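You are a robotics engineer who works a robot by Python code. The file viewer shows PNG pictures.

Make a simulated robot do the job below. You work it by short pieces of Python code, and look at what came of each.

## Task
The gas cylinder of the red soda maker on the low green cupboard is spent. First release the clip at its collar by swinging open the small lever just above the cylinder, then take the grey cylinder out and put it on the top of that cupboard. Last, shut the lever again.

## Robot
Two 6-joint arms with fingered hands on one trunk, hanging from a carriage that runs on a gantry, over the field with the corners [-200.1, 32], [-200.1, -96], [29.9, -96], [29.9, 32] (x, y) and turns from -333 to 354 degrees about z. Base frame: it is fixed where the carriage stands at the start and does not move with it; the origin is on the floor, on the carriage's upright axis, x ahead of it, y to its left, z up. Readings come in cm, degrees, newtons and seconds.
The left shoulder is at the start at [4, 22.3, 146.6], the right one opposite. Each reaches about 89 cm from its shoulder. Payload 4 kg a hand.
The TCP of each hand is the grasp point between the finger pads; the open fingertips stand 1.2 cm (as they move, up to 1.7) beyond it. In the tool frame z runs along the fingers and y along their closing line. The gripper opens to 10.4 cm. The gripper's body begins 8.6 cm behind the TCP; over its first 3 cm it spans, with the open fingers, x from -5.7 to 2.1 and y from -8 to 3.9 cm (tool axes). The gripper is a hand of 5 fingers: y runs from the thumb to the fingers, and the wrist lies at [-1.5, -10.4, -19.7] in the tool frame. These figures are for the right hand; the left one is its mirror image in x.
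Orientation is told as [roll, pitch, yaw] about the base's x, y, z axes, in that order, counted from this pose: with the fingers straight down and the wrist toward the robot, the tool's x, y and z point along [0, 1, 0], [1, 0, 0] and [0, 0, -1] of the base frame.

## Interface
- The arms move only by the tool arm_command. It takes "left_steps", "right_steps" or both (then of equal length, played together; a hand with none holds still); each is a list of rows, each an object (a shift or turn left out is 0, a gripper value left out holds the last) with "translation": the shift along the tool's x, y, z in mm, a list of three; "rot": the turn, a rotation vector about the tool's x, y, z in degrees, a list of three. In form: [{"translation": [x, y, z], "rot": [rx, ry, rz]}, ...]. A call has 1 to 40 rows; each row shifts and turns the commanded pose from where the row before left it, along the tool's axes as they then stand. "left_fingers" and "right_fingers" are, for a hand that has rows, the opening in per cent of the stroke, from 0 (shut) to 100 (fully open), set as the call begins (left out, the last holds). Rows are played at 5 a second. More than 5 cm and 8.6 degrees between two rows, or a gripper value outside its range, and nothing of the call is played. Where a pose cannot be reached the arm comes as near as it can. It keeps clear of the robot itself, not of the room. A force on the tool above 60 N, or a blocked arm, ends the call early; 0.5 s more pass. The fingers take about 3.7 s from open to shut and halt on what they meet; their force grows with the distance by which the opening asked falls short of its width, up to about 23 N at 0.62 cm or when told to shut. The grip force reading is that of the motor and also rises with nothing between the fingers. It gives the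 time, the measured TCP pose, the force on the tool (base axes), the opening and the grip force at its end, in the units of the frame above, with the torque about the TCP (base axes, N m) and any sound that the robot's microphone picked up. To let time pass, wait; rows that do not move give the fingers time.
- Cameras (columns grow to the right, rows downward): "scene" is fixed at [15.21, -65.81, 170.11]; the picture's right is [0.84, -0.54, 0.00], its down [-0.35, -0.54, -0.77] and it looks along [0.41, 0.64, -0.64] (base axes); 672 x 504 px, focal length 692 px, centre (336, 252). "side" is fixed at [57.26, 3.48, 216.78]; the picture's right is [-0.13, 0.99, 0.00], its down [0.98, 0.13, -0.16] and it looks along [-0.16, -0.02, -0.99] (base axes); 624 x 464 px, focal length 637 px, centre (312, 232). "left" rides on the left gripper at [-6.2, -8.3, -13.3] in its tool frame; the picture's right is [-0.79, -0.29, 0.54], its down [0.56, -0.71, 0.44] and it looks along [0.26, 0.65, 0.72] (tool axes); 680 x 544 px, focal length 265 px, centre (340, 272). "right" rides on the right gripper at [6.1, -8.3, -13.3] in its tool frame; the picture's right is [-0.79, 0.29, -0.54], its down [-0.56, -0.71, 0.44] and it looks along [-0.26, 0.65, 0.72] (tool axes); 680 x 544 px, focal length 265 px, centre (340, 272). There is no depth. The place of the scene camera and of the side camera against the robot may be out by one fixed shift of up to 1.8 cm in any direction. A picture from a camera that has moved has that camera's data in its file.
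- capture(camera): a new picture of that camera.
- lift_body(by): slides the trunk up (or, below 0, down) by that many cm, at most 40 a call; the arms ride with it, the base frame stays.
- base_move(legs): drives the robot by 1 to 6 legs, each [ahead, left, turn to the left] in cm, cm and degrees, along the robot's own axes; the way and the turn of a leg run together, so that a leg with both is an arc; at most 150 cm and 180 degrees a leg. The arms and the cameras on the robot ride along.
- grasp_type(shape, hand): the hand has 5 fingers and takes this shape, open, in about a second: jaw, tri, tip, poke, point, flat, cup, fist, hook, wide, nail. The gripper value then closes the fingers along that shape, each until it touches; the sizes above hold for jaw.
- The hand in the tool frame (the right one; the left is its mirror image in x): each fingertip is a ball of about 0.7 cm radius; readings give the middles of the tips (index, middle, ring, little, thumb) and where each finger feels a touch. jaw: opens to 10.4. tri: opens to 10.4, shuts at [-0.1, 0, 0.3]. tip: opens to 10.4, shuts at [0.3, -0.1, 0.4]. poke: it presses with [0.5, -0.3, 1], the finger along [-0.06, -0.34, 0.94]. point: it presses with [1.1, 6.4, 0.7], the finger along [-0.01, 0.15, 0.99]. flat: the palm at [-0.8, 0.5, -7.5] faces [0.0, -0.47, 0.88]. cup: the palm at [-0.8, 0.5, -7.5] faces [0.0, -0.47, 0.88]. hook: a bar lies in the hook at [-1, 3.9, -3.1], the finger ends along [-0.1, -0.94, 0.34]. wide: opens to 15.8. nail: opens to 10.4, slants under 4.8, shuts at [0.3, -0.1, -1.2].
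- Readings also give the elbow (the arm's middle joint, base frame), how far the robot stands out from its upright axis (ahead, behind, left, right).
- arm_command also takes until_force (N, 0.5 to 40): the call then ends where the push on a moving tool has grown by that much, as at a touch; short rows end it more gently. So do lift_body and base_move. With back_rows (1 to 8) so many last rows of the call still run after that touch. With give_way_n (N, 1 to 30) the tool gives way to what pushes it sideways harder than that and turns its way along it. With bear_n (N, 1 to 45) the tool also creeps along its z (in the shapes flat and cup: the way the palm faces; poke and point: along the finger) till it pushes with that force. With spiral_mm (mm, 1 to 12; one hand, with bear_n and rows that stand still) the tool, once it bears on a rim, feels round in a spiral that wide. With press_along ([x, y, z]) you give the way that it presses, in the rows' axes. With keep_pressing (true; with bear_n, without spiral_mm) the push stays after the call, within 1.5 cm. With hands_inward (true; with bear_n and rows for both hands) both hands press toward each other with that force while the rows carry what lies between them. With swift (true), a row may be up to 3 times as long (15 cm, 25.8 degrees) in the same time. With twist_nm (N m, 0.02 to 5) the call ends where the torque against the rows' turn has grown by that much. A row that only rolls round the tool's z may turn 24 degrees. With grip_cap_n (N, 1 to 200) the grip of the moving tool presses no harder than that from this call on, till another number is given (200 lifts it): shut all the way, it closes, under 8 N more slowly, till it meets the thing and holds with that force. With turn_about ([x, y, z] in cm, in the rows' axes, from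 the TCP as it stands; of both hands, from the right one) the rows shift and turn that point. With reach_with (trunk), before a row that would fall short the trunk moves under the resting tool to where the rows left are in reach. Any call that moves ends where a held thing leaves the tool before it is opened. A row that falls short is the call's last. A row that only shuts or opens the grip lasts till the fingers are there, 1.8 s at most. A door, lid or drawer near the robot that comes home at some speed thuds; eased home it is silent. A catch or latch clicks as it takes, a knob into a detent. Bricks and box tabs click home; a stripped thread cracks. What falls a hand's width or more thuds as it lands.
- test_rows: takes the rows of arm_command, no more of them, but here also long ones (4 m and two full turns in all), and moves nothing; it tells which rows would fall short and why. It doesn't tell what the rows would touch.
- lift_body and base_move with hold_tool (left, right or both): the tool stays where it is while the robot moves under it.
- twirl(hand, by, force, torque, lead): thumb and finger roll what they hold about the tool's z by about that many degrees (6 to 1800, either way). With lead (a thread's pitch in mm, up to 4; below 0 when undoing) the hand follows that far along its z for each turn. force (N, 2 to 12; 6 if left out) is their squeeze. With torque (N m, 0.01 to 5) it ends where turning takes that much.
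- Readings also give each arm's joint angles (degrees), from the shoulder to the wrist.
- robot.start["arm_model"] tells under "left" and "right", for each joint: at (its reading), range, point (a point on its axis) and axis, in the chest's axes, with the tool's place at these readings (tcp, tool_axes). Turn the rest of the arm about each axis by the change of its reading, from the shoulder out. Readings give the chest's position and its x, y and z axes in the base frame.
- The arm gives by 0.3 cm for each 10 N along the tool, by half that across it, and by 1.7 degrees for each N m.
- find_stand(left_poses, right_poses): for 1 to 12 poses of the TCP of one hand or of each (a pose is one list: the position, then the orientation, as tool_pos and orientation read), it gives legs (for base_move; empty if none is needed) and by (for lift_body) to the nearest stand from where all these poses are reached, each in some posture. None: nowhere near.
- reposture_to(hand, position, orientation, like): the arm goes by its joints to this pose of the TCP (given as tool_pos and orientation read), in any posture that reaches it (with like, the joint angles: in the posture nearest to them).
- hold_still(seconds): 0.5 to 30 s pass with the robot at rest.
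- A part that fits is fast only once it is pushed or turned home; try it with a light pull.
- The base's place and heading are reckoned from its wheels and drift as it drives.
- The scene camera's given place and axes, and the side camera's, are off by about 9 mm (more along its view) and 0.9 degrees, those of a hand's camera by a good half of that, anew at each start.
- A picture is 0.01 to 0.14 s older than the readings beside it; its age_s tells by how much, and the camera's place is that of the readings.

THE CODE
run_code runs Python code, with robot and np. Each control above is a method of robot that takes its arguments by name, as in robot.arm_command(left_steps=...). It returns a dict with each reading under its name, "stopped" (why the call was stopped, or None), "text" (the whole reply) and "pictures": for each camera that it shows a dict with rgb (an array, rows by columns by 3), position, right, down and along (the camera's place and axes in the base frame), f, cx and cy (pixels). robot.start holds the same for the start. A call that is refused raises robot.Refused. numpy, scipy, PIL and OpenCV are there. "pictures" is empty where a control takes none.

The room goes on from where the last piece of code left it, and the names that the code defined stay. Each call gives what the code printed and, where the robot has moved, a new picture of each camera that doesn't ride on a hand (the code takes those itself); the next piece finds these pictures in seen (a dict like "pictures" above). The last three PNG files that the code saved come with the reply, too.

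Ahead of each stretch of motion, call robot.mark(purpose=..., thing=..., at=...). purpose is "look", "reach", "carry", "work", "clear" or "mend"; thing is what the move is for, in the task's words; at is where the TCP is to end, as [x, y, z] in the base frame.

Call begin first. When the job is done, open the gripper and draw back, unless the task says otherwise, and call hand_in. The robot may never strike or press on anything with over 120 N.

Request:
begin()

```text
The code runs in /workdir/runs/start0.
clock: 0.0
left_tool_pos: [57.88, 22.72, 98.0]
left_orientation: [0.1, 0.0, 0.0]
left_force: [0.8, 0.4, -0.7]
left_wrist_torque: [0.04, -0.04, 0.04]
left_finger_gap: 10.37
left_gripper_force: 0.1
left_shape: jaw
left_fingertips: [[-1.13, 5.83, 0.31], [1.04, 5.91, 0.41], [3.09, 5.84, -0.01], [5.5, 5.51, -1.85], [-0.01, -5.89, 0.23]]
left_joint angles: [16.4, -6.1, 0.0, 85.0, -6.3, -64.4, 0.5]
left_elbow: [16.46, 18.89, 114.74]
right_tool_pos: [46.23, -29.34, 139.44]
right_orientation: [0.0, 0.0, -0.1]
right_force: [0.3, -1.1, -0.3]
right_wrist_torque: [0.02, -0.01, -0.03]
right_finger_gap: 10.38
right_gripper_force: 0.0
right_shape: jaw
right_fingertips: [[1.11, 5.84, 0.27], [-0.99, 5.89, 0.44], [-3.14, 5.87, -0.02], [-5.49, 5.53, -1.77], [-0.02, -5.9, 0.14]]
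right_joint angles: [-5.5, 146.6, 0.0, 137.9, 77.4, -24.5, 79.8]
right_elbow: [9.9, -41.13, 174.98]
trunk travel left (down, up): [-71.9, 8.1]
robot x, y, heading: [-0.0, 0.17, -0.2]
stands out: [65.6, 9.4, 29.0, 48.8]
chest position: [0.0, -0.09, 146.58]
chest axes: [[1.0, 0.0, 0.0], [0.0, 1.0, 0.0], [0.0, 0.0, 1.0]]
at 0 s; pictures: scene, side
```

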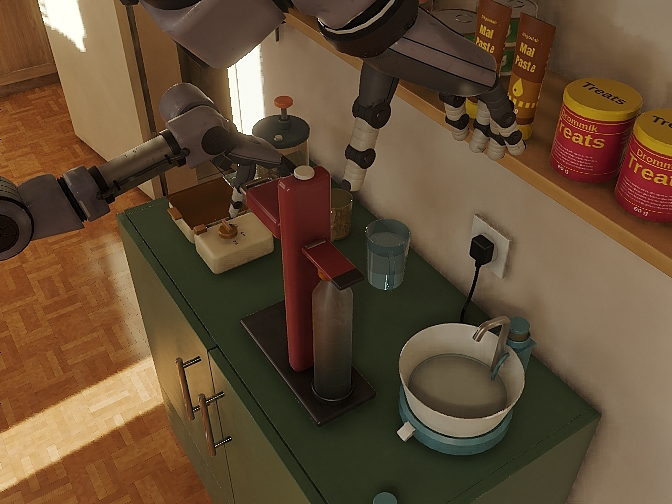

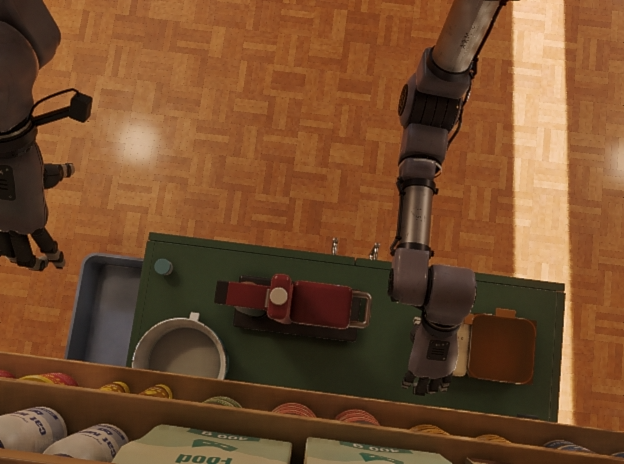

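```python
from PIL import Image
import cv2
print(robot.start.keys())
print(robot.start['arm_model'])
P={}
for c in ['scene','side','left','right']:
    r=robot.capture(camera=c)
    P[c]=r['pictures'][c]
    print(c,{k:v for k,v in P[c].items() if k!='rgb'})
def crop(p,box,s,name):
    im=Image.fromarray(p['rgb']).crop(box)
    im=im.resize((im.width*s,im.height*s),Image.LANCZOS); im.save(name)
crop(P['scene'],(230,150,400,440),4,'a.png')
crop(P['side'],(190,240,390,360),5,'b.png')
Image.fromarray(np.hstack([P['left']['rgb'],P['right']['rgb']])).save('c.png')
```

```text
dict_keys(['stopped', 'text', 'clock', 'left_tool_pos', 'left_orientation', 'left_force', 'left_wrist_torque', 'left_finger_gap', 'left_gripper_force', 'left_shape', 'left_fingertips', 'left_joint angles', 'left_elbow', 'right_tool_pos', 'right_orientation', 'right_force', 'right_wrist_torque', 'right_finger_gap', 'right_gripper_force', 'right_shape', 'right_fingertips', 'right_joint angles', 'right_elbow', 'trunk travel left (down, up)', 'robot x, y, heading', 'stands out', 'chest position', 'chest axes', 'pictures', 'arm_model'])
{'left': {'at': [16.42, -6.12, 0.0, 85.0, -6.33, -64.39, 0.54], 'range': [[-66.0, 170.0], [-23.0, 147.0], [0.0, 0.0], [2.0, 144.0], [-164.0, 164.0], [-115.0, 115.0], [-172.0, 172.0]], 'point': [[4.0, 15.24, 0.0], [4.0, 22.3, 0.0], [6.9, 21.2, -9.84], [16.58, 18.63, -31.96], [26.86, 18.21, -32.95], [47.5, 24.28, -28.74], [50.81, 24.27, -33.13]], 'axis': [[0.0, -1.0, 0.0], [0.9592, 0.0, 0.2827], [0.0, 0.0, 0.0], [-0.0302, -0.9943, 0.1023], [-0.98, 0.0093, -0.1986], [-0.0083, -0.9999, -0.0057], [-0.6027, 0.0004, 0.798]], 'slides': [False, False, False, False, False, False, False], 'tcp': [57.96, 22.77, -48.46], 'tool_axes': [[0.0008, 1.0, 0.0001], [1.0, -0.0008, 0.0011], [0.0011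, 0.0001, -1.0]]}, 'right': {'at': [-5.52, 146.57, 0.0, 137.87, 77.35, -24.54, 79.85], 'range': [[-66.0, 170.0], [-23.0, 147.0], [0.0, 0.0], [2.0, 144.0], [-164.0, 164.0], [-115.0, 115.0], [-172.0, 172.0]], 'point': [[4.0, -15.23, 0.0], [4.0, -22.3, 0.0], [4.83, -27.99, 8.58], [9.77, -41.26, 28.3], [18.18, -38.34, 23.04], [35.86, -30.87, 12.46], [39.18, -30.87, 8.08]], 'axis': [[0.0, -1.0, 0.0], [-0.9954, 0.0, 0.0962], [0.0, 0.0, 0.0], [0.053, 0.8346, 0.5484], [0.6081, 0.4086, -0.6806], [0.7845, -0.1779, 0.5941], [0.6037, -0.0002, -0.7972]], 'slides': [False, False, False, False, False, False, False], 'tcp': [46.36, -29.37, -7.23], 'tool_axes': [[0.0014, 1.0, 0.0009], [1.0, -0.0014, 0.0024], [0.0024, 0.0009, -1.0]]}}
scene {'position': array([ 15.21, -65.81, 170.11]), 'right': array([ 0.8407, -0.5415,  0.    ]), 'down': array([-0.3478, -0.54  , -0.7664]), 'along': array([ 0.415 ,  0.6443, -0.6424]), 'f': 692.4, 'cx': 336.0, 'cy': 252.0, 'age_s': 0.091}
side {'position': array([ 57.26,   3.48, 216.78]), 'right': array([-0.129 ,  0.9916,  0.    ]), 'down': array([ 0.9785,  0.1273, -0.162 ]), 'along': array([-0.1607, -0.0209, -0.9868]), 'f': 637.4, 'cx': 312.0, 'cy': 232.0, 'age_s': 0.095}
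left {'position': array([ 49.78,  16.61, 111.31]), 'right': array([-0.2883, -0.7884, -0.5435]), 'down': array([-0.7056,  0.5586, -0.4359]), 'along': array([ 0.6472,  0.2579, -0.7174]), 'f': 265.2, 'cx': 340.0, 'cy': 272.0, 'age_s': 0.044}
right {'position': array([ 38.06, -23.21, 152.42]), 'right': array([ 0.2861, -0.7891,  0.5435]), 'down': array([-0.7049, -0.5575, -0.4385]), 'along': array([ 0.6491, -0.2577, -0.7158]), 'f': 265.2, 'cx': 340.0, 'cy': 272.0, 'age_s': 0.037}
at 0 s; pictures: a.png, b.png, c.png
```

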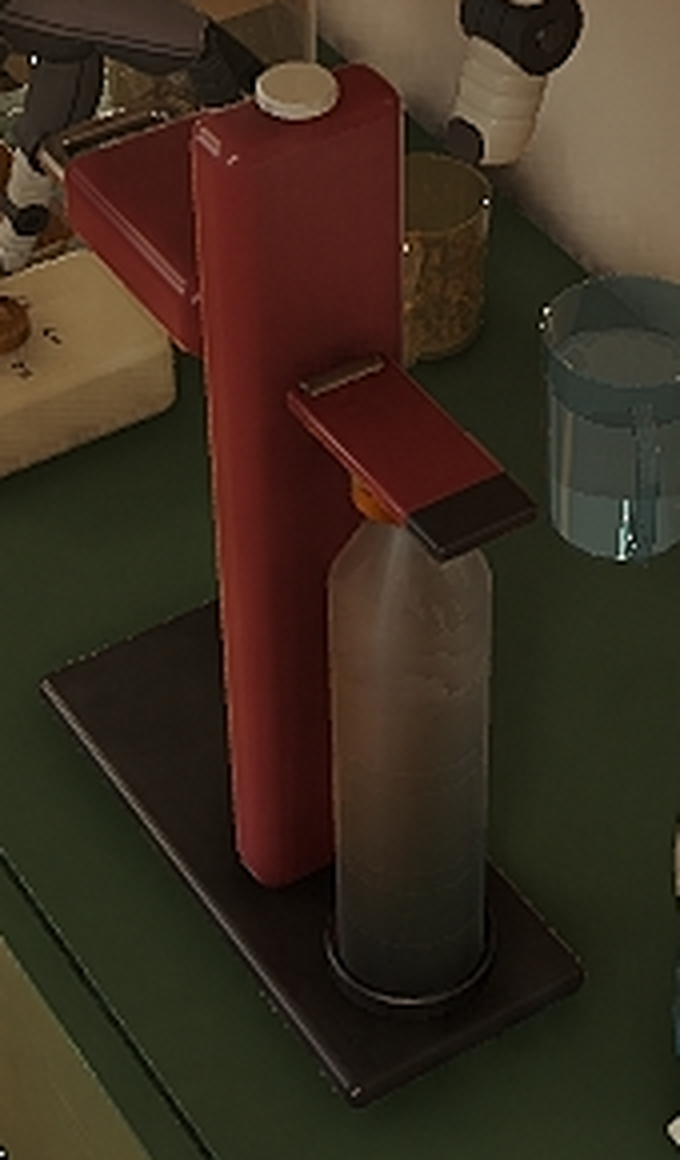

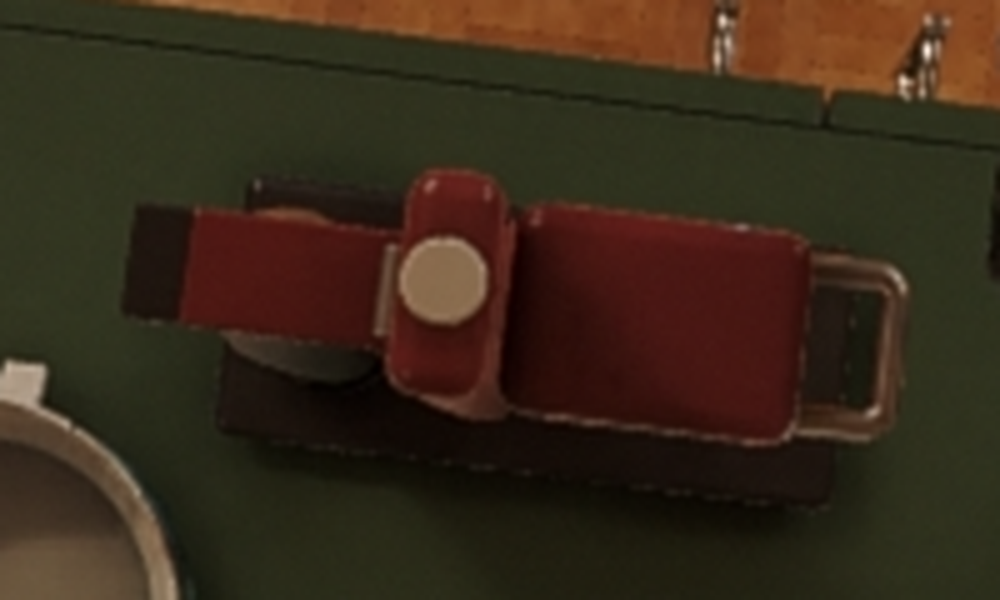

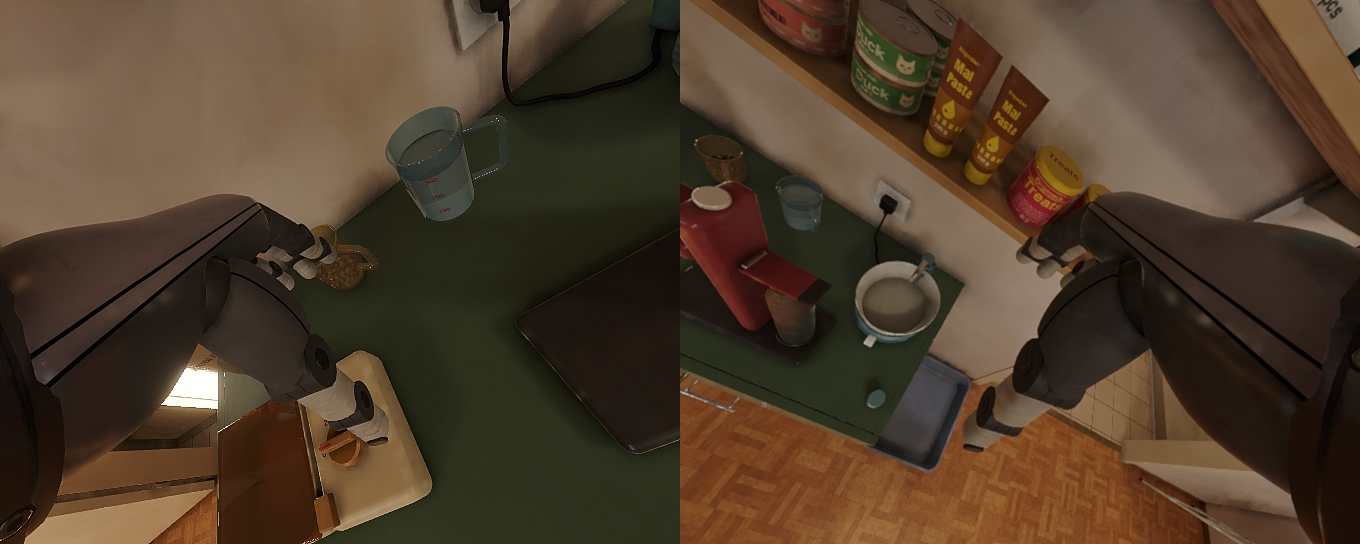

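```python
def ray(p,u,v):
    d=p['along']+p['right']*(u-p['cx'])/p['f']+p['down']*(v-p['cy'])/p['f']
    return np.array(p['position'],float),d/np.linalg.norm(d)
def tri(*obs):
    A=np.zeros((3,3));b=np.zeros(3);R=[]
    for p,u,v in obs:
        o,d=ray(p,u,v);M=np.eye(3)-np.outer(d,d);A+=M;b+=M@o;R.append((o,M))
    x=np.linalg.solve(A,b)
    return np.round(x,2),[round(float(np.linalg.norm(M@(x-o))),2) for o,M in R]
def proj(p,X):
    d=np.array(X,float)-p['position'];z=d@p['along']
    return np.array([p['cx']+p['f']*(d@p['right'])/z,p['cy']+p['f']*(d@p['down'])/z])
def onz(p,u,v,z):
    o,d=ray(p,u,v);return np.round(o+d*(z-o[2])/d[2],2)
def crop(p,box,s,name,g=0.7):
    a=(255*(p['rgb']/255.)**g).astype(np.uint8)
    im=Image.fromarray(a).crop(box)
    im=im.resize((im.width*s,im.height*s),Image.BICUBIC); im.save(name)
S=lambda x,y:(P['scene'],230+x/4,150+y/4)
T=lambda x,y:(P['side'],190+x/5,240+y/5)
print('lever tip near',tri(S(443,553),T(137,205)))
print('lever tip far',tri(S(537,510),T(122,314)))
print('black/red near',tri(S(407,516),T(195,209)))
print('black/red far',tri(S(503,474),T(180,322)))
print('hinge near',tri(S(303,391),T(390,246)))
print('hinge far',tri(S(382,361),T(380,336)))
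print('button',tri(S(297,86),T(443,280)))
print('base near right',tri(S(357,1094),T(250,178)))
print('base far right',tri(S(582,970),T(218,428)))
print('cupboard corner left near',tri((P['scene'],117,213),(P['side'],565,284)))
print('blue thing',tri((P['scene'],385,499),(P['side'],162,266)))
crop(P['right'],(0,150,300,460),4,'a.png')
crop(P['scene'],(290,225,380,315),10,'b.png')
crop(P['scene'],(0,0,672,504),2,'c.png')
```

```text
lever tip near (array([ 50.09, -13.13, 111.27]), [0.2, 0.2])
lever tip far (array([ 53.7 , -13.06, 111.26]), [0.21, 0.21])
black/red near (array([ 49.98, -11.19, 111.4 ]), [0.19, 0.19])
black/red far (array([ 53.71, -11.11, 111.34]), [0.21, 0.21])
hinge near (array([ 50.28,  -4.54, 111.75]), [0.31, 0.31])
hinge far (array([ 53.31,  -4.49, 111.67]), [0.23, 0.23])
button (array([ 51.78,  -2.09, 121.84]), [0.24, 0.24])
base near right (array([ 46.69, -12.75,  85.63]), [0.19, 0.19])
base far right (array([ 56.95, -12.53,  85.58]), [0.2, 0.2])
cupboard corner left near (array([39.5 , 54.16, 84.94]), [0.38, 0.38])
blue thing (array([ 46.98, -28.58,  87.45]), [0.16, 0.16])
at 0 s; pictures: a.png, b.png, c.png
```

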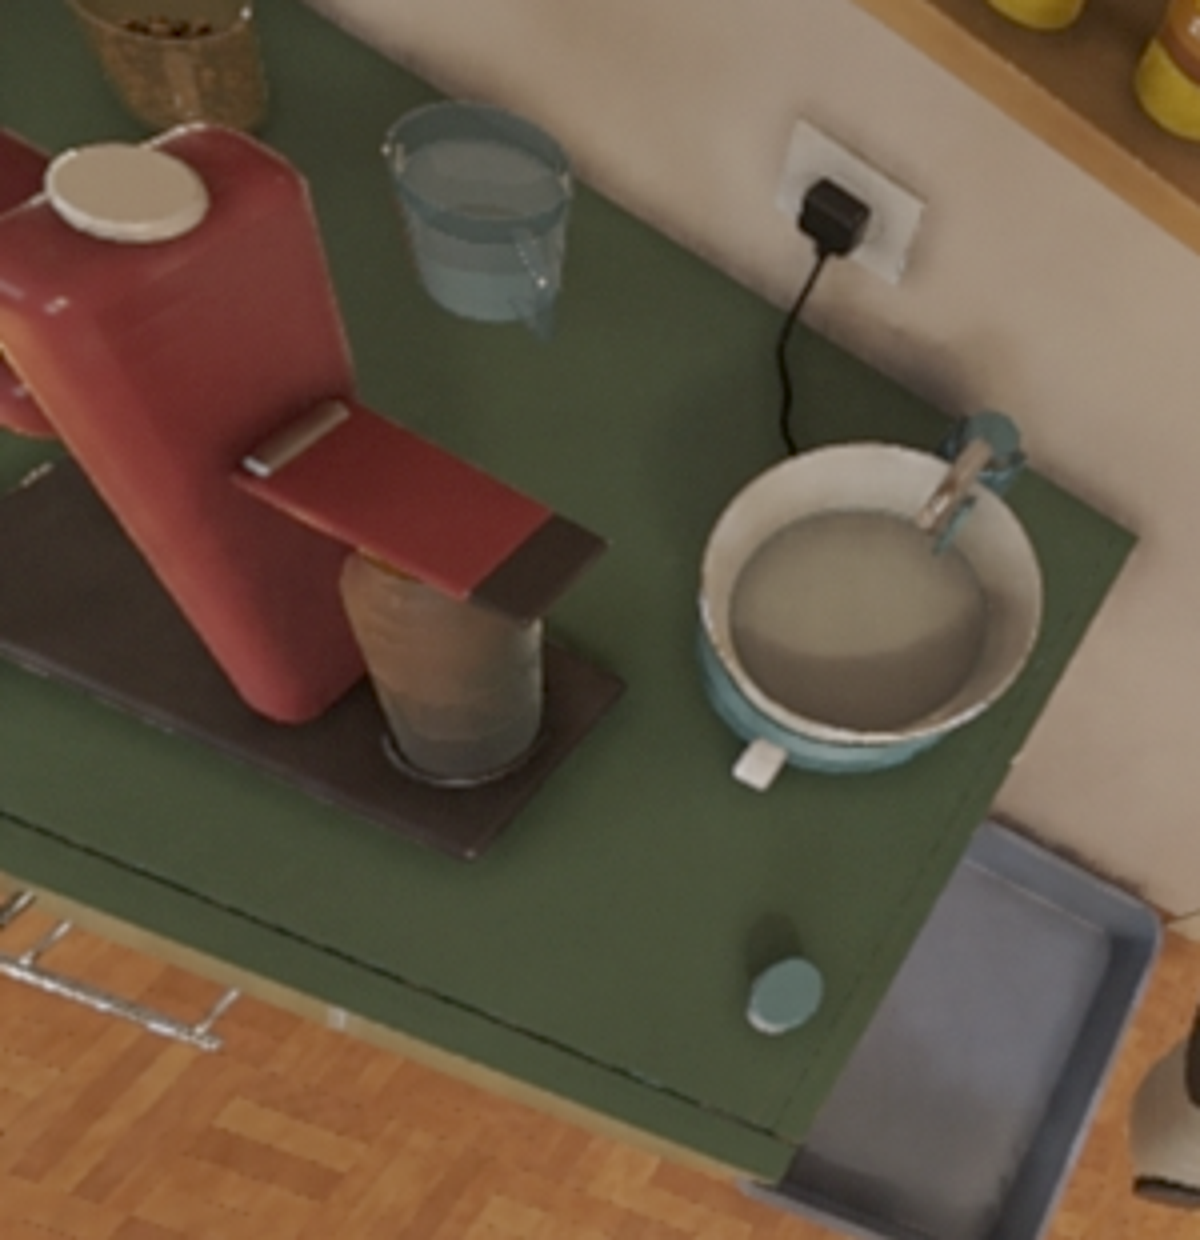

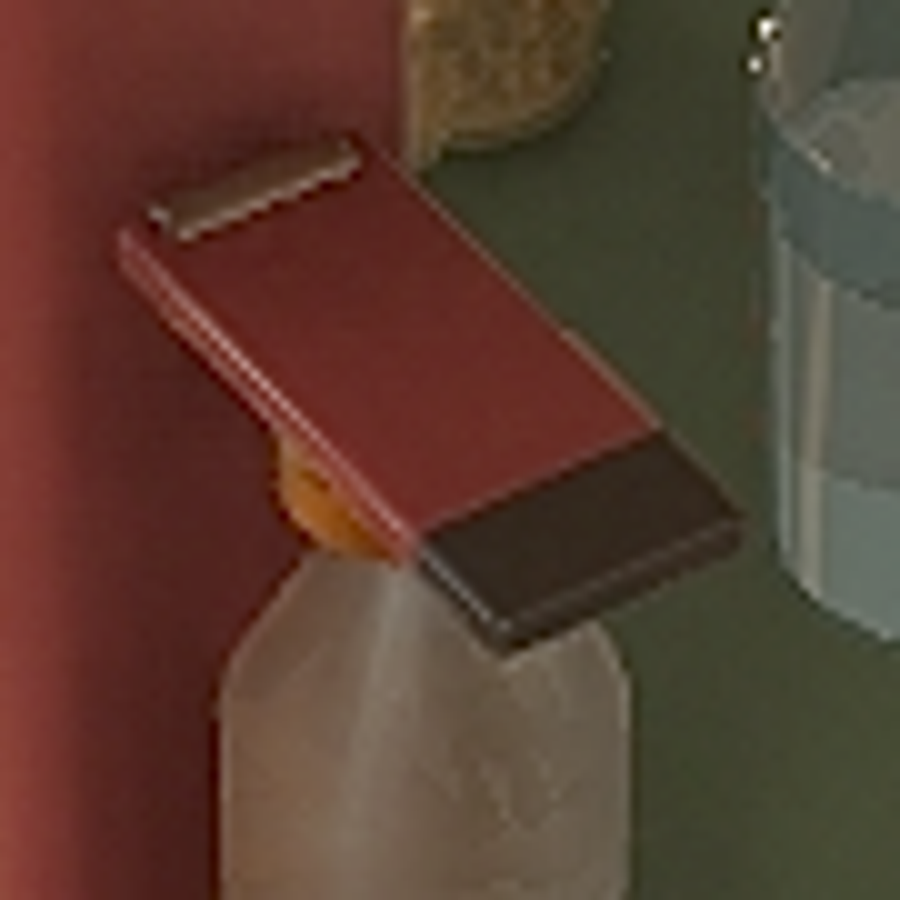

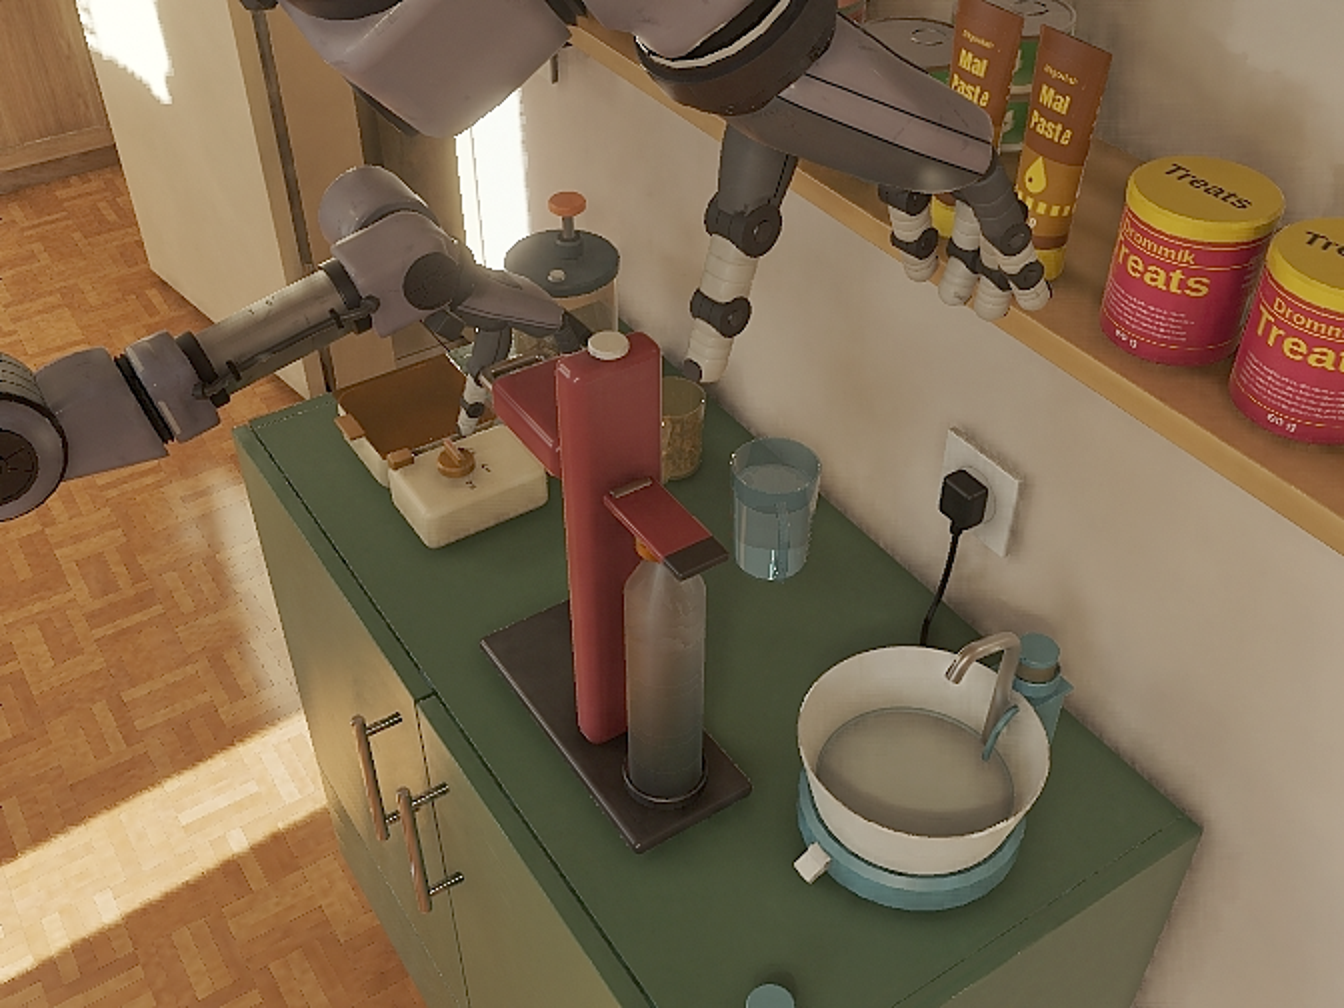

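```python
from scipy.spatial.transform import Rotation as Rot
R0=np.array([[0,1,0],[1,0,0],[0,0,-1.]]).T
def Rof(o): return Rot.from_euler('xyz',o,degrees=True).as_matrix()@R0
def oof(R): return Rot.from_matrix(R@R0.T).as_euler('xyz',degrees=True)
st=robot.start
def tips(r,h):
    R=Rof(r[h+'_orientation']);return np.array(r[h+'_tool_pos'])+np.array(r[h+'_fingertips'])@R.T
from PIL import ImageDraw
def over(p,box,s,pts,name,g=0.7):
    a=(255*(p['rgb']/255.)**g).astype(np.uint8)
    im=Image.fromarray(a).crop(box); im=im.resize((im.width*s,im.height*s),Image.BICUBIC)
    d=ImageDraw.Draw(im)
    for X in pts:
        u,v=(proj(p,X)-box[:2])*s
        d.ellipse([u-3,v-3,u+3,v+3],fill=(0,255,0))
    im.save(name)
pts=list(tips(st,'right'))+list(tips(st,'left'))
over(P['scene'],(200,80,560,240),4,pts,'a.png')
over(P['side'],(0,130,120,290),6,pts,'b.png')
over(P['side'],(370,290,500,420),6,pts,'c.png')
H=lambda x,y:(P['right'],x/4,150+y/4)
for n,s,t,h in [('tipnear',S(443,553),T(137,205),H(527,620)),('tipfar',S(537,510),T(122,314),H(606,543)),('br near',S(407,516),T(195,209),H(466,594)),('br far',S(503,474),T(180,322),H(552,512)),('button',S(297,86),T(443,280),H(124,185)),('base nr',S(357,1094),T(250,178),H(471,853)),('base fr',S(582,970),T(218,428),H(622,682))]:
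    print(n,tri(s,t),tri(s,h),tri(t,h), onz(*h,tri(s,t)[0][2]))
```

```text
tipnear (array([ 50.09, -13.13, 111.27]), [0.2, 0.2]) (array([ 49.64, -13.26, 111.57]), [0.1, 0.1]) (array([ 50.02, -13.16, 110.63]), [0.26, 0.26]) [ 49.63 -13.15 111.27]
tipfar (array([ 53.7 , -13.06, 111.26]), [0.21, 0.21]) (array([ 53.03, -13.35, 111.73]), [0.17, 0.17]) (array([ 53.63, -13.13, 110.23]), [0.3, 0.3]) [ 53.03 -13.17 111.26]
br near (array([ 49.98, -11.19, 111.4 ]), [0.19, 0.19]) (array([ 49.38, -11.57, 111.95]), [0.11, 0.11]) (array([ 49.89, -11.26, 110.48]), [0.26, 0.26]) [ 49.43 -11.36 111.4 ]
br far (array([ 53.71, -11.11, 111.34]), [0.21, 0.21]) (array([ 52.98, -11.51, 111.91]), [0.17, 0.17]) (array([ 53.64, -11.17, 110.28]), [0.3, 0.3]) [ 53.03 -11.29 111.34]
button (array([ 51.78,  -2.09, 121.84]), [0.24, 0.24]) (array([ 50.54,  -3.57, 123.09]), [0.1, 0.1]) (array([ 51.69,  -2.12, 120.74]), [0.29, 0.29]) [ 50.98  -2.7  121.84]
base nr (array([ 46.69, -12.75,  85.63]), [0.19, 0.19]) (array([ 46.56, -12.5 ,  85.42]), [0.05, 0.05]) (array([ 46.67, -12.68,  85.79]), [0.25, 0.25]) [ 46.49 -12.51  85.63]
base fr (array([ 56.95, -12.53,  85.58]), [0.2, 0.2]) (array([ 56.45, -12.55,  85.86]), [0.2, 0.2]) (array([ 56.86, -12.51,  84.62]), [0.35, 0.35]) [ 56.34 -12.43  85.58]
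at 0 s; pictures: a.png, b.png, c.png
```

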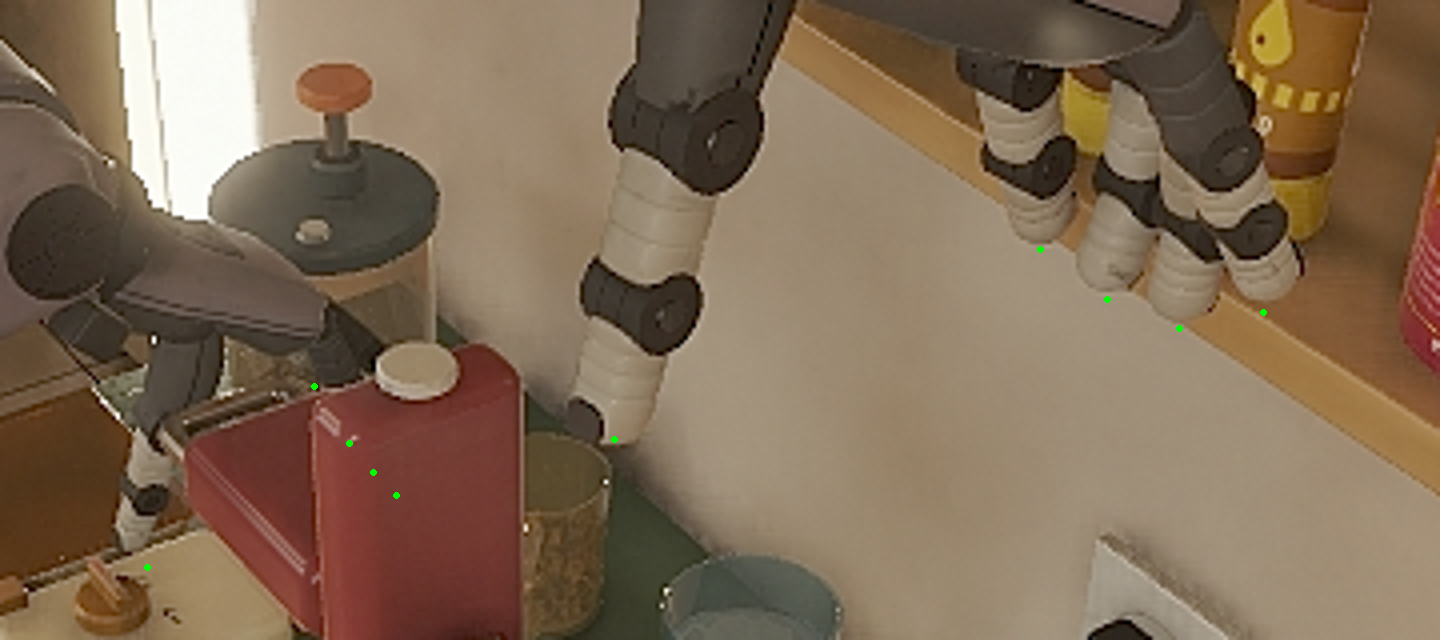

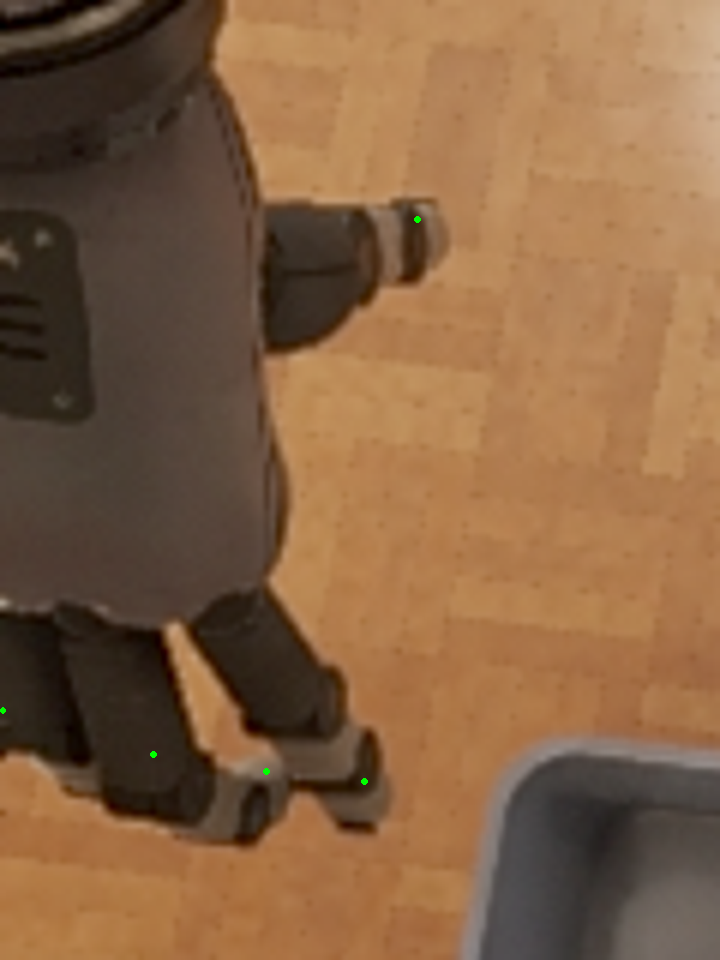

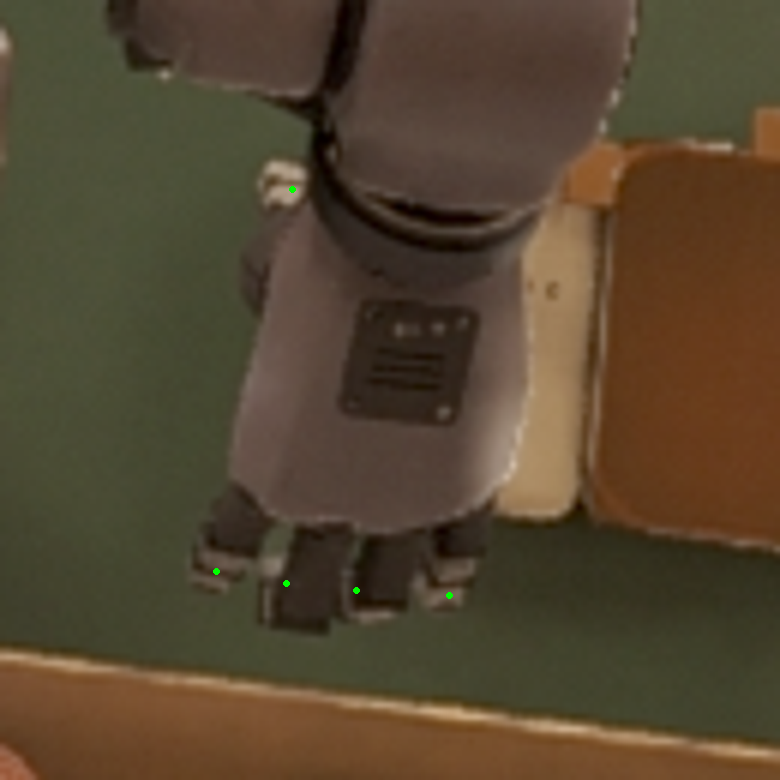

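```python
over(P['right'],(260,200,420,480),4,tips(st,'right'),'a.png',0.6)
over(P['left'],(230,180,680,480),3,list(tips(st,'left')),'b.png',0.6)
crop(P['side'],(60,200,600,464),3,'c.png',0.6)
AM=st['arm_model']
def fk(q,h='right',chest=np.array([0,-0.09,146.58]),allp=False):
    m=AM[h];R=np.eye(3);t=np.zeros(3);ps=[]
    for i in range(7):
        a=np.array(m['axis'][i]);p=np.array(m['point'][i])
        ps.append(R@p+t+chest)
        if np.linalg.norm(a)<.5: continue
        Ri=Rot.from_rotvec(a/np.linalg.norm(a)*np.radians(q[i]-m['at'][i])).as_matrix()
        t=t+R@(p-Ri@p);R=R@Ri
    X=R@np.array(m['tcp'])+t+chest;Rt=R@np.array(m['tool_axes']).T
    return (X,Rt,np.array(ps)) if allp else (X,Rt)
from scipy.optimize import least_squares
idx=[0,1,3,4,5,6]
def ik(X,R,q0,h='right',chest=np.array([0,-0.09,146.58])):
    rg=np.array(AM[h]['range'])[idx]
    def f(x):
        q=np.zeros(7);q[idx]=x;x1,R1=fk(q,h,chest)
        return np.r_[x1-X,30*Rot.from_matrix(R1@R.T).as_rotvec()]
    s=least_squares(f,np.clip(np.array(q0,float)[idx],rg[:,0]+.01,rg[:,1]-.01),bounds=(rg[:,0],rg[:,1]),max_nfev=60)
    q=np.zeros(7);q[idx]=s.x;return q,np.linalg.norm(s.fun)
def allik(X,R,h='right',n=25,**k):
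    rg=np.array(AM[h]['range']);out=[];rs=np.random.RandomState(0)
    for i in range(n):
        q,e=ik(X,R,rs.uniform(rg[:,0],rg[:,1]),h,**k)
        if e<.05 and not any(np.abs(q-o).max()<2 for o in out): out.append(q)
    return np.round(out,0)
RH=np.array([[0,0,1],[1,0,0],[0,1,0.]]).T
print(oof(RH))
print(allik(np.array(st['right_tool_pos']),R0))
for X in [(51.5,-13,110),(51.5,-6,119),(51.5,-7.5,100),(48,-20,98)]:
    print(X);print(allik(np.array(X),RH,n=15))
```

```text
[90.  0.  0.]
[[  -8.  145.    0.  116.  -63.   27. -147.]
 [  -5.  147.    0.  138.   78.  -24.   80.]]
(51.5, -13, 110)
[[  6.  11.   0.  69. -69.  58. 163.]
 [  4.  16.   0.  93. 100. -52.   9.]]
(51.5, -6, 119)
[[  4.   3.   0. 111.  75. -56.  31.]]
(51.5, -7.5, 100)
[[ 12.   2.   0.  44. -66.  62. 140.]
 [  9.   7.   0.  70. 104. -56. -13.]]
(48, -20, 98)
[[ 12.  14.   0.  35. -57.  74. 137.]
 [  9.  21.   0.  60. 121. -66. -21.]]
at 0 s; pictures: a.png, b.png, c.png
```

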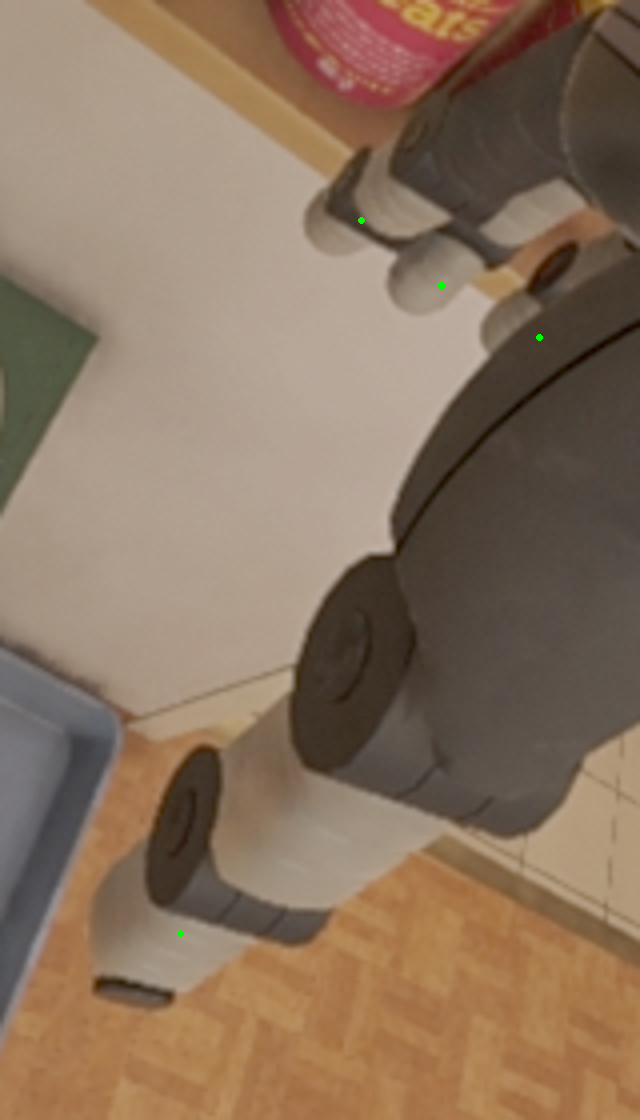

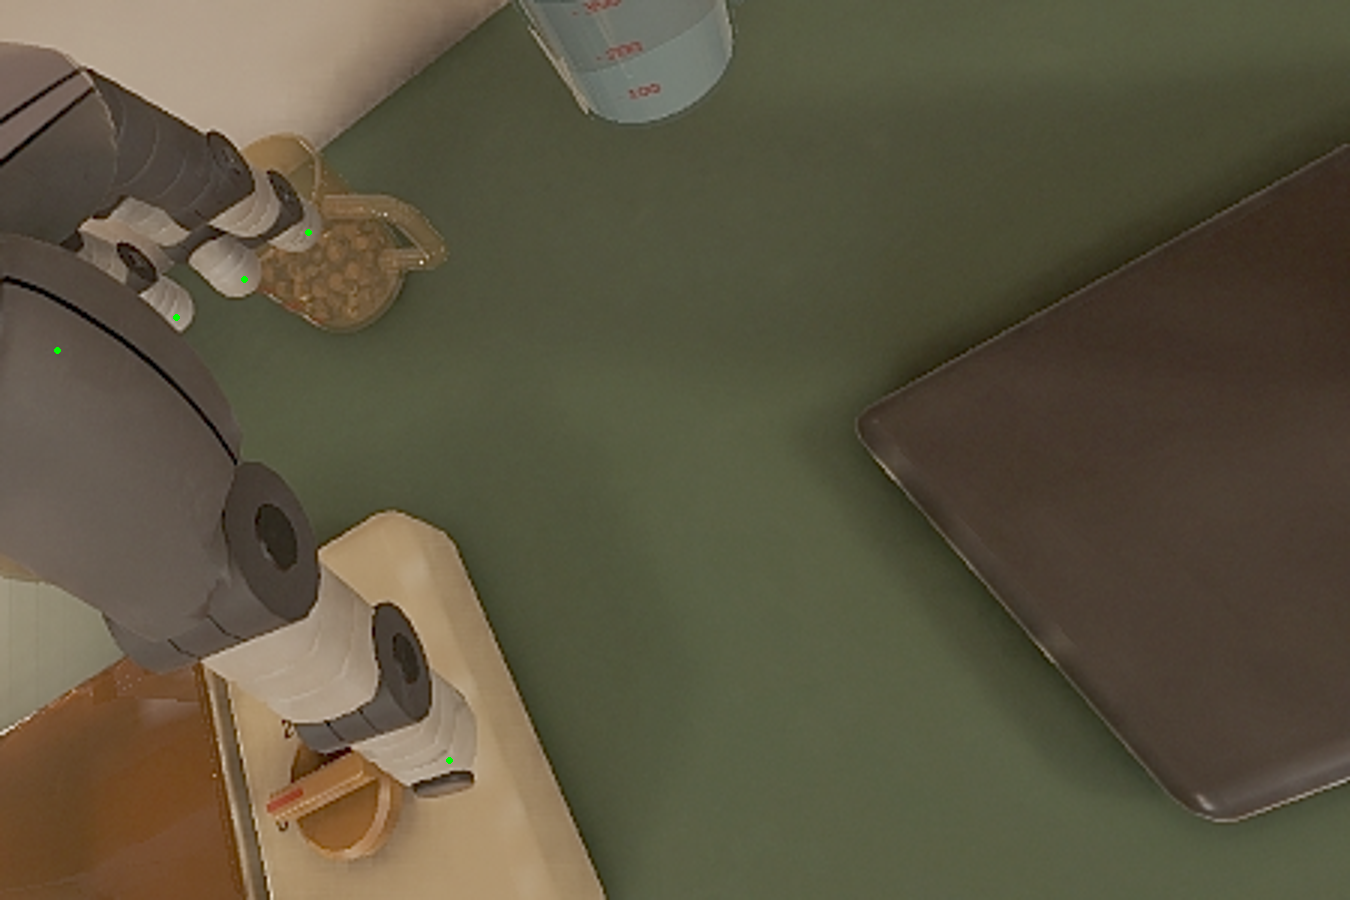

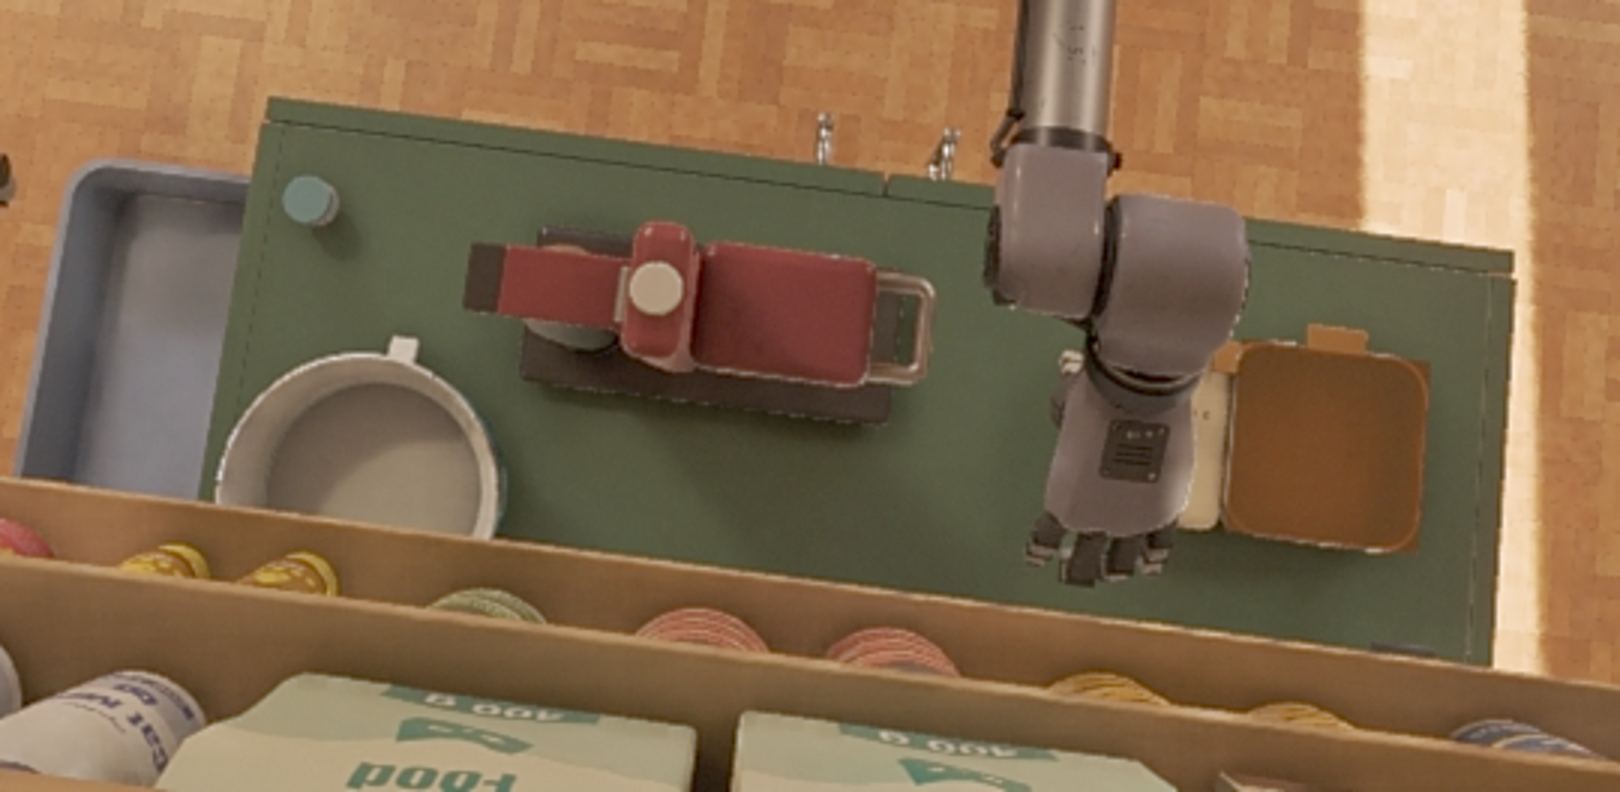

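```python
def adj(p,e):
    B=np.array([p['right'],p['down'],p['along']]).T
    B2=B@Rot.from_rotvec(np.radians(e[3:])).as_matrix()
    q=dict(p);q['position']=p['position']+B@e[:3];q['right'],q['down'],q['along']=B2.T
    return q
tr,tl=tips(st,'right'),tips(st,'left')
def C(c,x0,y0,s,p=None): 
    pp=p or P[c]
    return lambda x,y:(c,pp,x0+x/s,y0+y/s)
known=[]
f=C('right',260,200,4);known+=[(f(338,220),tr[0]),(f(421,281),tr[1]),(f(514,328),tr[2]),(f(145,930),tr[4])]
f=C('left',230,180,3);known+=[(f(298,226),tl[0]),(f(236,272),tl[1]),(f(172,308),tl[2]),(f(438,750),tl[4])]
f=C('scene',200,80,4);known+=[(f(1040,212),tr[0]),(f(1110,260),tr[1]),(f(1183,288),tr[2]),(f(1267,268),tr[3]),(f(614,408),tr[4]),(f(133,533),tl[4])]
f=C('side',0,130,6);known+=[(f(412,245),tr[4]),(f(352,795),tr[0]),(f(252,798),tr[1])]
f=C('side',370,290,6);known+=[(f(283,187),tl[4]),(f(213,567),tl[0]),(f(443,590),tl[3])]
s_=C('scene',230,150,4);t_=C('side',190,240,5);h_=C('right',0,150,4);l_=C('left',230,180,3);s2=C('scene',0,0,2);t2=C('side',60,200,3);s3=C('scene',290,225,10)
feat={'tipn':[s3(503,632),t_(137,205),h_(527,615)],'tipf':[s3(742,516),t_(122,314),h_(606,543)],
'brn':[s3(412,542),t_(195,209),h_(466,592)],'brf':[s3(660,428),t_(180,322),h_(552,512)],
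'hn':[s3(163,215),t_(392,246),h_(252,461)],'hf':[s3(352,143),t_(381,337),h_(342,406)],
'button':[s_(297,86),t_(443,280),h_(124,183)],
'bnr':[s_(357,1097),t_(249,176),h_(471,855)],'bfr':[s_(584,970),t_(218,428),h_(624,682)],
'bnl':[s_(39,683),l_(1215,828)],'bfl':[t_(828,505),l_(850,418)],
'cupFL':[s2(234,427),t2(1513,253)],'cupFR':[t2(268,97),h_(779,1186)],'cupBR':[s2(1203,827),h_(1138,539)],
'blue':[s2(770,1001),t2(308,200),h_(787,991)],'tab':[s2(812,858),t2(403,349),h_(760,761)],'door':[s2(416,701),t2(886,175)]}
cams=['scene','side','left','right']
def bundle():
    names=list(feat)
    X0=np.array([tri(*[o[1:] for o in feat[n]])[0] for n in names])
    def res(x):
        E=dict(zip(cams,x[:24].reshape(4,6)));X=x[24:].reshape(-1,3);r=[]
        for c in cams:
            sg=np.array([1,1,1.3,.6,.6,.6]) if c in('scene','side') else np.array([.3,.3,.4,.35,.35,.35])
            r+=list(E[c]/sg)
        for (c,p,u,v),Xk in known: r+=list((proj(adj(p,E[c]),Xk)-[u,v])/1.5)
        for n,Xi in zip(names,X):
            for c,p,u,v in feat[n]: r+=list((proj(adj(p,E[c]),Xi)-[u,v])/.7)
        return np.array(r)
    s=least_squares(res,np.r_[np.zeros(24),X0.ravel()],loss='soft_l1')
    E=dict(zip(cams,s.x[:24].reshape(4,6)))
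    print('rms',np.sqrt(np.mean(s.fun**2)));print({c:np.round(E[c],2).tolist() for c in cams})
    F=dict(zip(names,s.x[24:].reshape(-1,3)))
    for n in F: print(n,np.round(F[n],2))
    return E,F
E,F=bundle()
A={c:adj(P[c],E[c]) for c in cams}
```

```text
rms 0.47335148633997126
{'scene': [-0.15, 0.01, 0.93, -0.65, 0.29, 0.14], 'side': [0.38, -0.77, -0.35, -0.38, -0.04, 0.25], 'left': [0.12, 0.11, -0.09, -0.16, 0.29, 0.03], 'right': [0.38, 0.05, -0.01, -0.06, 0.15, 0.09]}
tipn [ 50.12 -13.21 110.11]
tipf [ 53.69 -13.21 110.18]
brn [ 49.99 -11.29 110.16]
brf [ 53.73 -11.25 110.17]
hn [ 50.39  -4.46 110.56]
hf [ 53.37  -4.5  110.37]
button [ 51.82  -2.06 120.53]
bnr [ 46.74 -12.83  83.92]
bfr [ 57.15 -12.66  83.85]
bnl [46.68 12.55 83.6 ]
bfl [57.23 12.79 84.37]
cupFL [39.9  55.4  81.94]
cupFR [ 39.73 -34.19  80.66]
cupBR [ 84.33 -33.65  82.3 ]
blue [ 47.   -28.8   85.77]
tab [ 56.44 -20.95  84.85]
door [39.77 10.86 81.87]
at 0 s; pictures: none, as the robot has not moved
```

```python
def onx(p,u,v,x):
    o,d=ray(p,u,v);return np.round(o+d*(x-o[0])/d[0],2)
edges=[s3(220,800),s3(632,800),s_(336,940),s_(485,940),h_(343,590),h_(390,730),h_(543,640),h_(542,700)]
def fitcyl(edges,x0=[51.9,-7.5,2.5]):
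    def r(x):
        out=[]
        for c,p,u,v in edges:
            o,d=ray(adj(p,E[c]),u,v);n=np.cross(d,[0,0,1]);n/=np.linalg.norm(n)
            out.append(abs((np.array([x[0],x[1],0])-o)@n)-x[2])
        return out
    s=least_squares(r,x0);return s.x,np.round(s.fun,2)
print(fitcyl(edges))
cx,cy,cr=fitcyl(edges)[0]
def circ(x,y,z,r,n=24): return [(x+r*np.cos(a),y+r*np.sin(a),z) for a in np.linspace(0,2*np.pi,n,endpoint=False)]
pts=circ(cx,cy,84.9,2.85)+circ(cx,cy,103,cr)+circ(cx,cy,107,1.1,12)
over(A['scene'],(270,230,390,440),5,pts,'a.png',.55)
pts=circ(66,-23.5,93,8.7,40)+[(x,y,82.3) for x in range(40,70,5) for y in range(-35,-9,5)]
over(A['scene'],(230,300,620,504),3,pts,'b.png',.6)
over(A['side'],(110,220,300,400),5,pts,'c.png',.6)
# shelf edge
for z in [120,125,130,135]:
    print(z,onz(A['scene'],600,228,z),onz(A['side'],200,376,z))
def pose(r,h='right'): return np.array(r[h+'_tool_pos'],float),Rof(r[h+'_orientation'])
def rows_of(path,X0,R0_):
    rows=[];X,R=X0,R0_
    for X1,R1 in path:
        rows.append({'translation':[float(a) for a in R.T@(np.array(X1)-X)*10],'rot':[float(a) for a in Rot.from_matrix(R.T@R1).as_rotvec(degrees=True)]});X,R=np.array(X1),R1
    return rows
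X,R=pose(st)
print(robot.test_rows(right_steps=rows_of([((51.5,-20,108),RH)],X,R))['text'])
q0=np.array(st['right_joint angles']);q1,_=ik(np.array([51.5,-20,108]),RH,[4,16,0,93,100,-52,9])
for s in np.linspace(0,1,11):
    x,Rt,ps=fk(q0+(q1-q0)*s,allp=True);print(round(s,1),np.round(x,1),np.round(oof(Rt)),'wrist',np.round(ps[5]),'elbow',np.round(ps[3]))
```

```text
(array([51.7334309 , -8.80328044,  2.81701297]), array([-0.02,  0.  ,  0.04,  0.01, -0.11,  0.09,  0.04, -0.05]))
120 [ 74.72 -29.75 120.  ] [ 64.99 -12.14 120.  ]
125 [ 68.73 -33.32 125.  ] [ 64.56 -11.33 125.  ]
130 [ 62.75 -36.89 130.  ] [ 64.12 -10.51 130.  ]
135 [ 56.76 -40.47 135.  ] [ 63.69  -9.69 135.  ]
right hand would fall short: row 1 (row 1: the arm can't take that pose from this posture; short by 20.2 cm and 55.0 degrees; another posture of the arm reaches the last pose; with reach_with the robot looks for a place from which the rows are in reach)
right fingertips at the last pose, as now bent (base frame): [[57.5, -19.7, 109.0], [57.6, -19.6, 106.9], [57.6, -20.0, 104.8], [57.2, -21.8, 102.4], [45.8, -19.8, 107.9]]
0.0 [ 46.3 -29.4 139.3] [ 0. -0. -0.] wrist [ 36. -31. 159.] elbow [ 10. -41. 175.]
0.1 [ 48.7 -32.9 140.3] [ 7. -3. -3.] wrist [ 37. -36. 159.] elbow [  9. -47. 170.]
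0.2 [ 50.4 -36.7 139.7] [14. -4. -6.] wrist [ 38. -42. 158.] elbow [  8. -52. 165.]
0.3 [ 51.4 -40.  137.7] [22. -4. -8.] wrist [ 39. -47. 155.] elbow [  7. -55. 158.]
0.4 [ 52.  -42.4 134.1] [ 30.  -3. -10.] wrist [ 39. -52. 150.] elbow [  7. -56. 151.]
0.5 [ 52.3 -43.4 129.4] [ 39.  -1. -11.] wrist [ 39. -55. 144.] elbow [  7. -57. 144.]
0.6 [ 52.3 -42.5 124.1] [ 48.   1. -10.] wrist [ 40. -56. 136.] elbow [  7. -55. 137.]
0.7 [ 52.3 -39.6 118.7] [58.  3. -8.] wrist [ 40. -55. 128.] elbow [  8. -53. 130.]
0.8 [ 52.1 -34.7 113.9] [68.  3. -6.] wrist [ 40. -53. 120.] elbow [  9. -48. 124.]
0.9 [ 51.9 -28.1 110.1] [79.  2. -3.] wrist [ 41. -47. 113.] elbow [  9. -43. 119.]
1.0 [ 51.5 -20.  108. ] [90.  0. -0.] wrist [ 41. -40. 107.] elbow [ 10. -37. 116.]
at 0 s; pictures: scene, side, a.png, b.png, c.png
```

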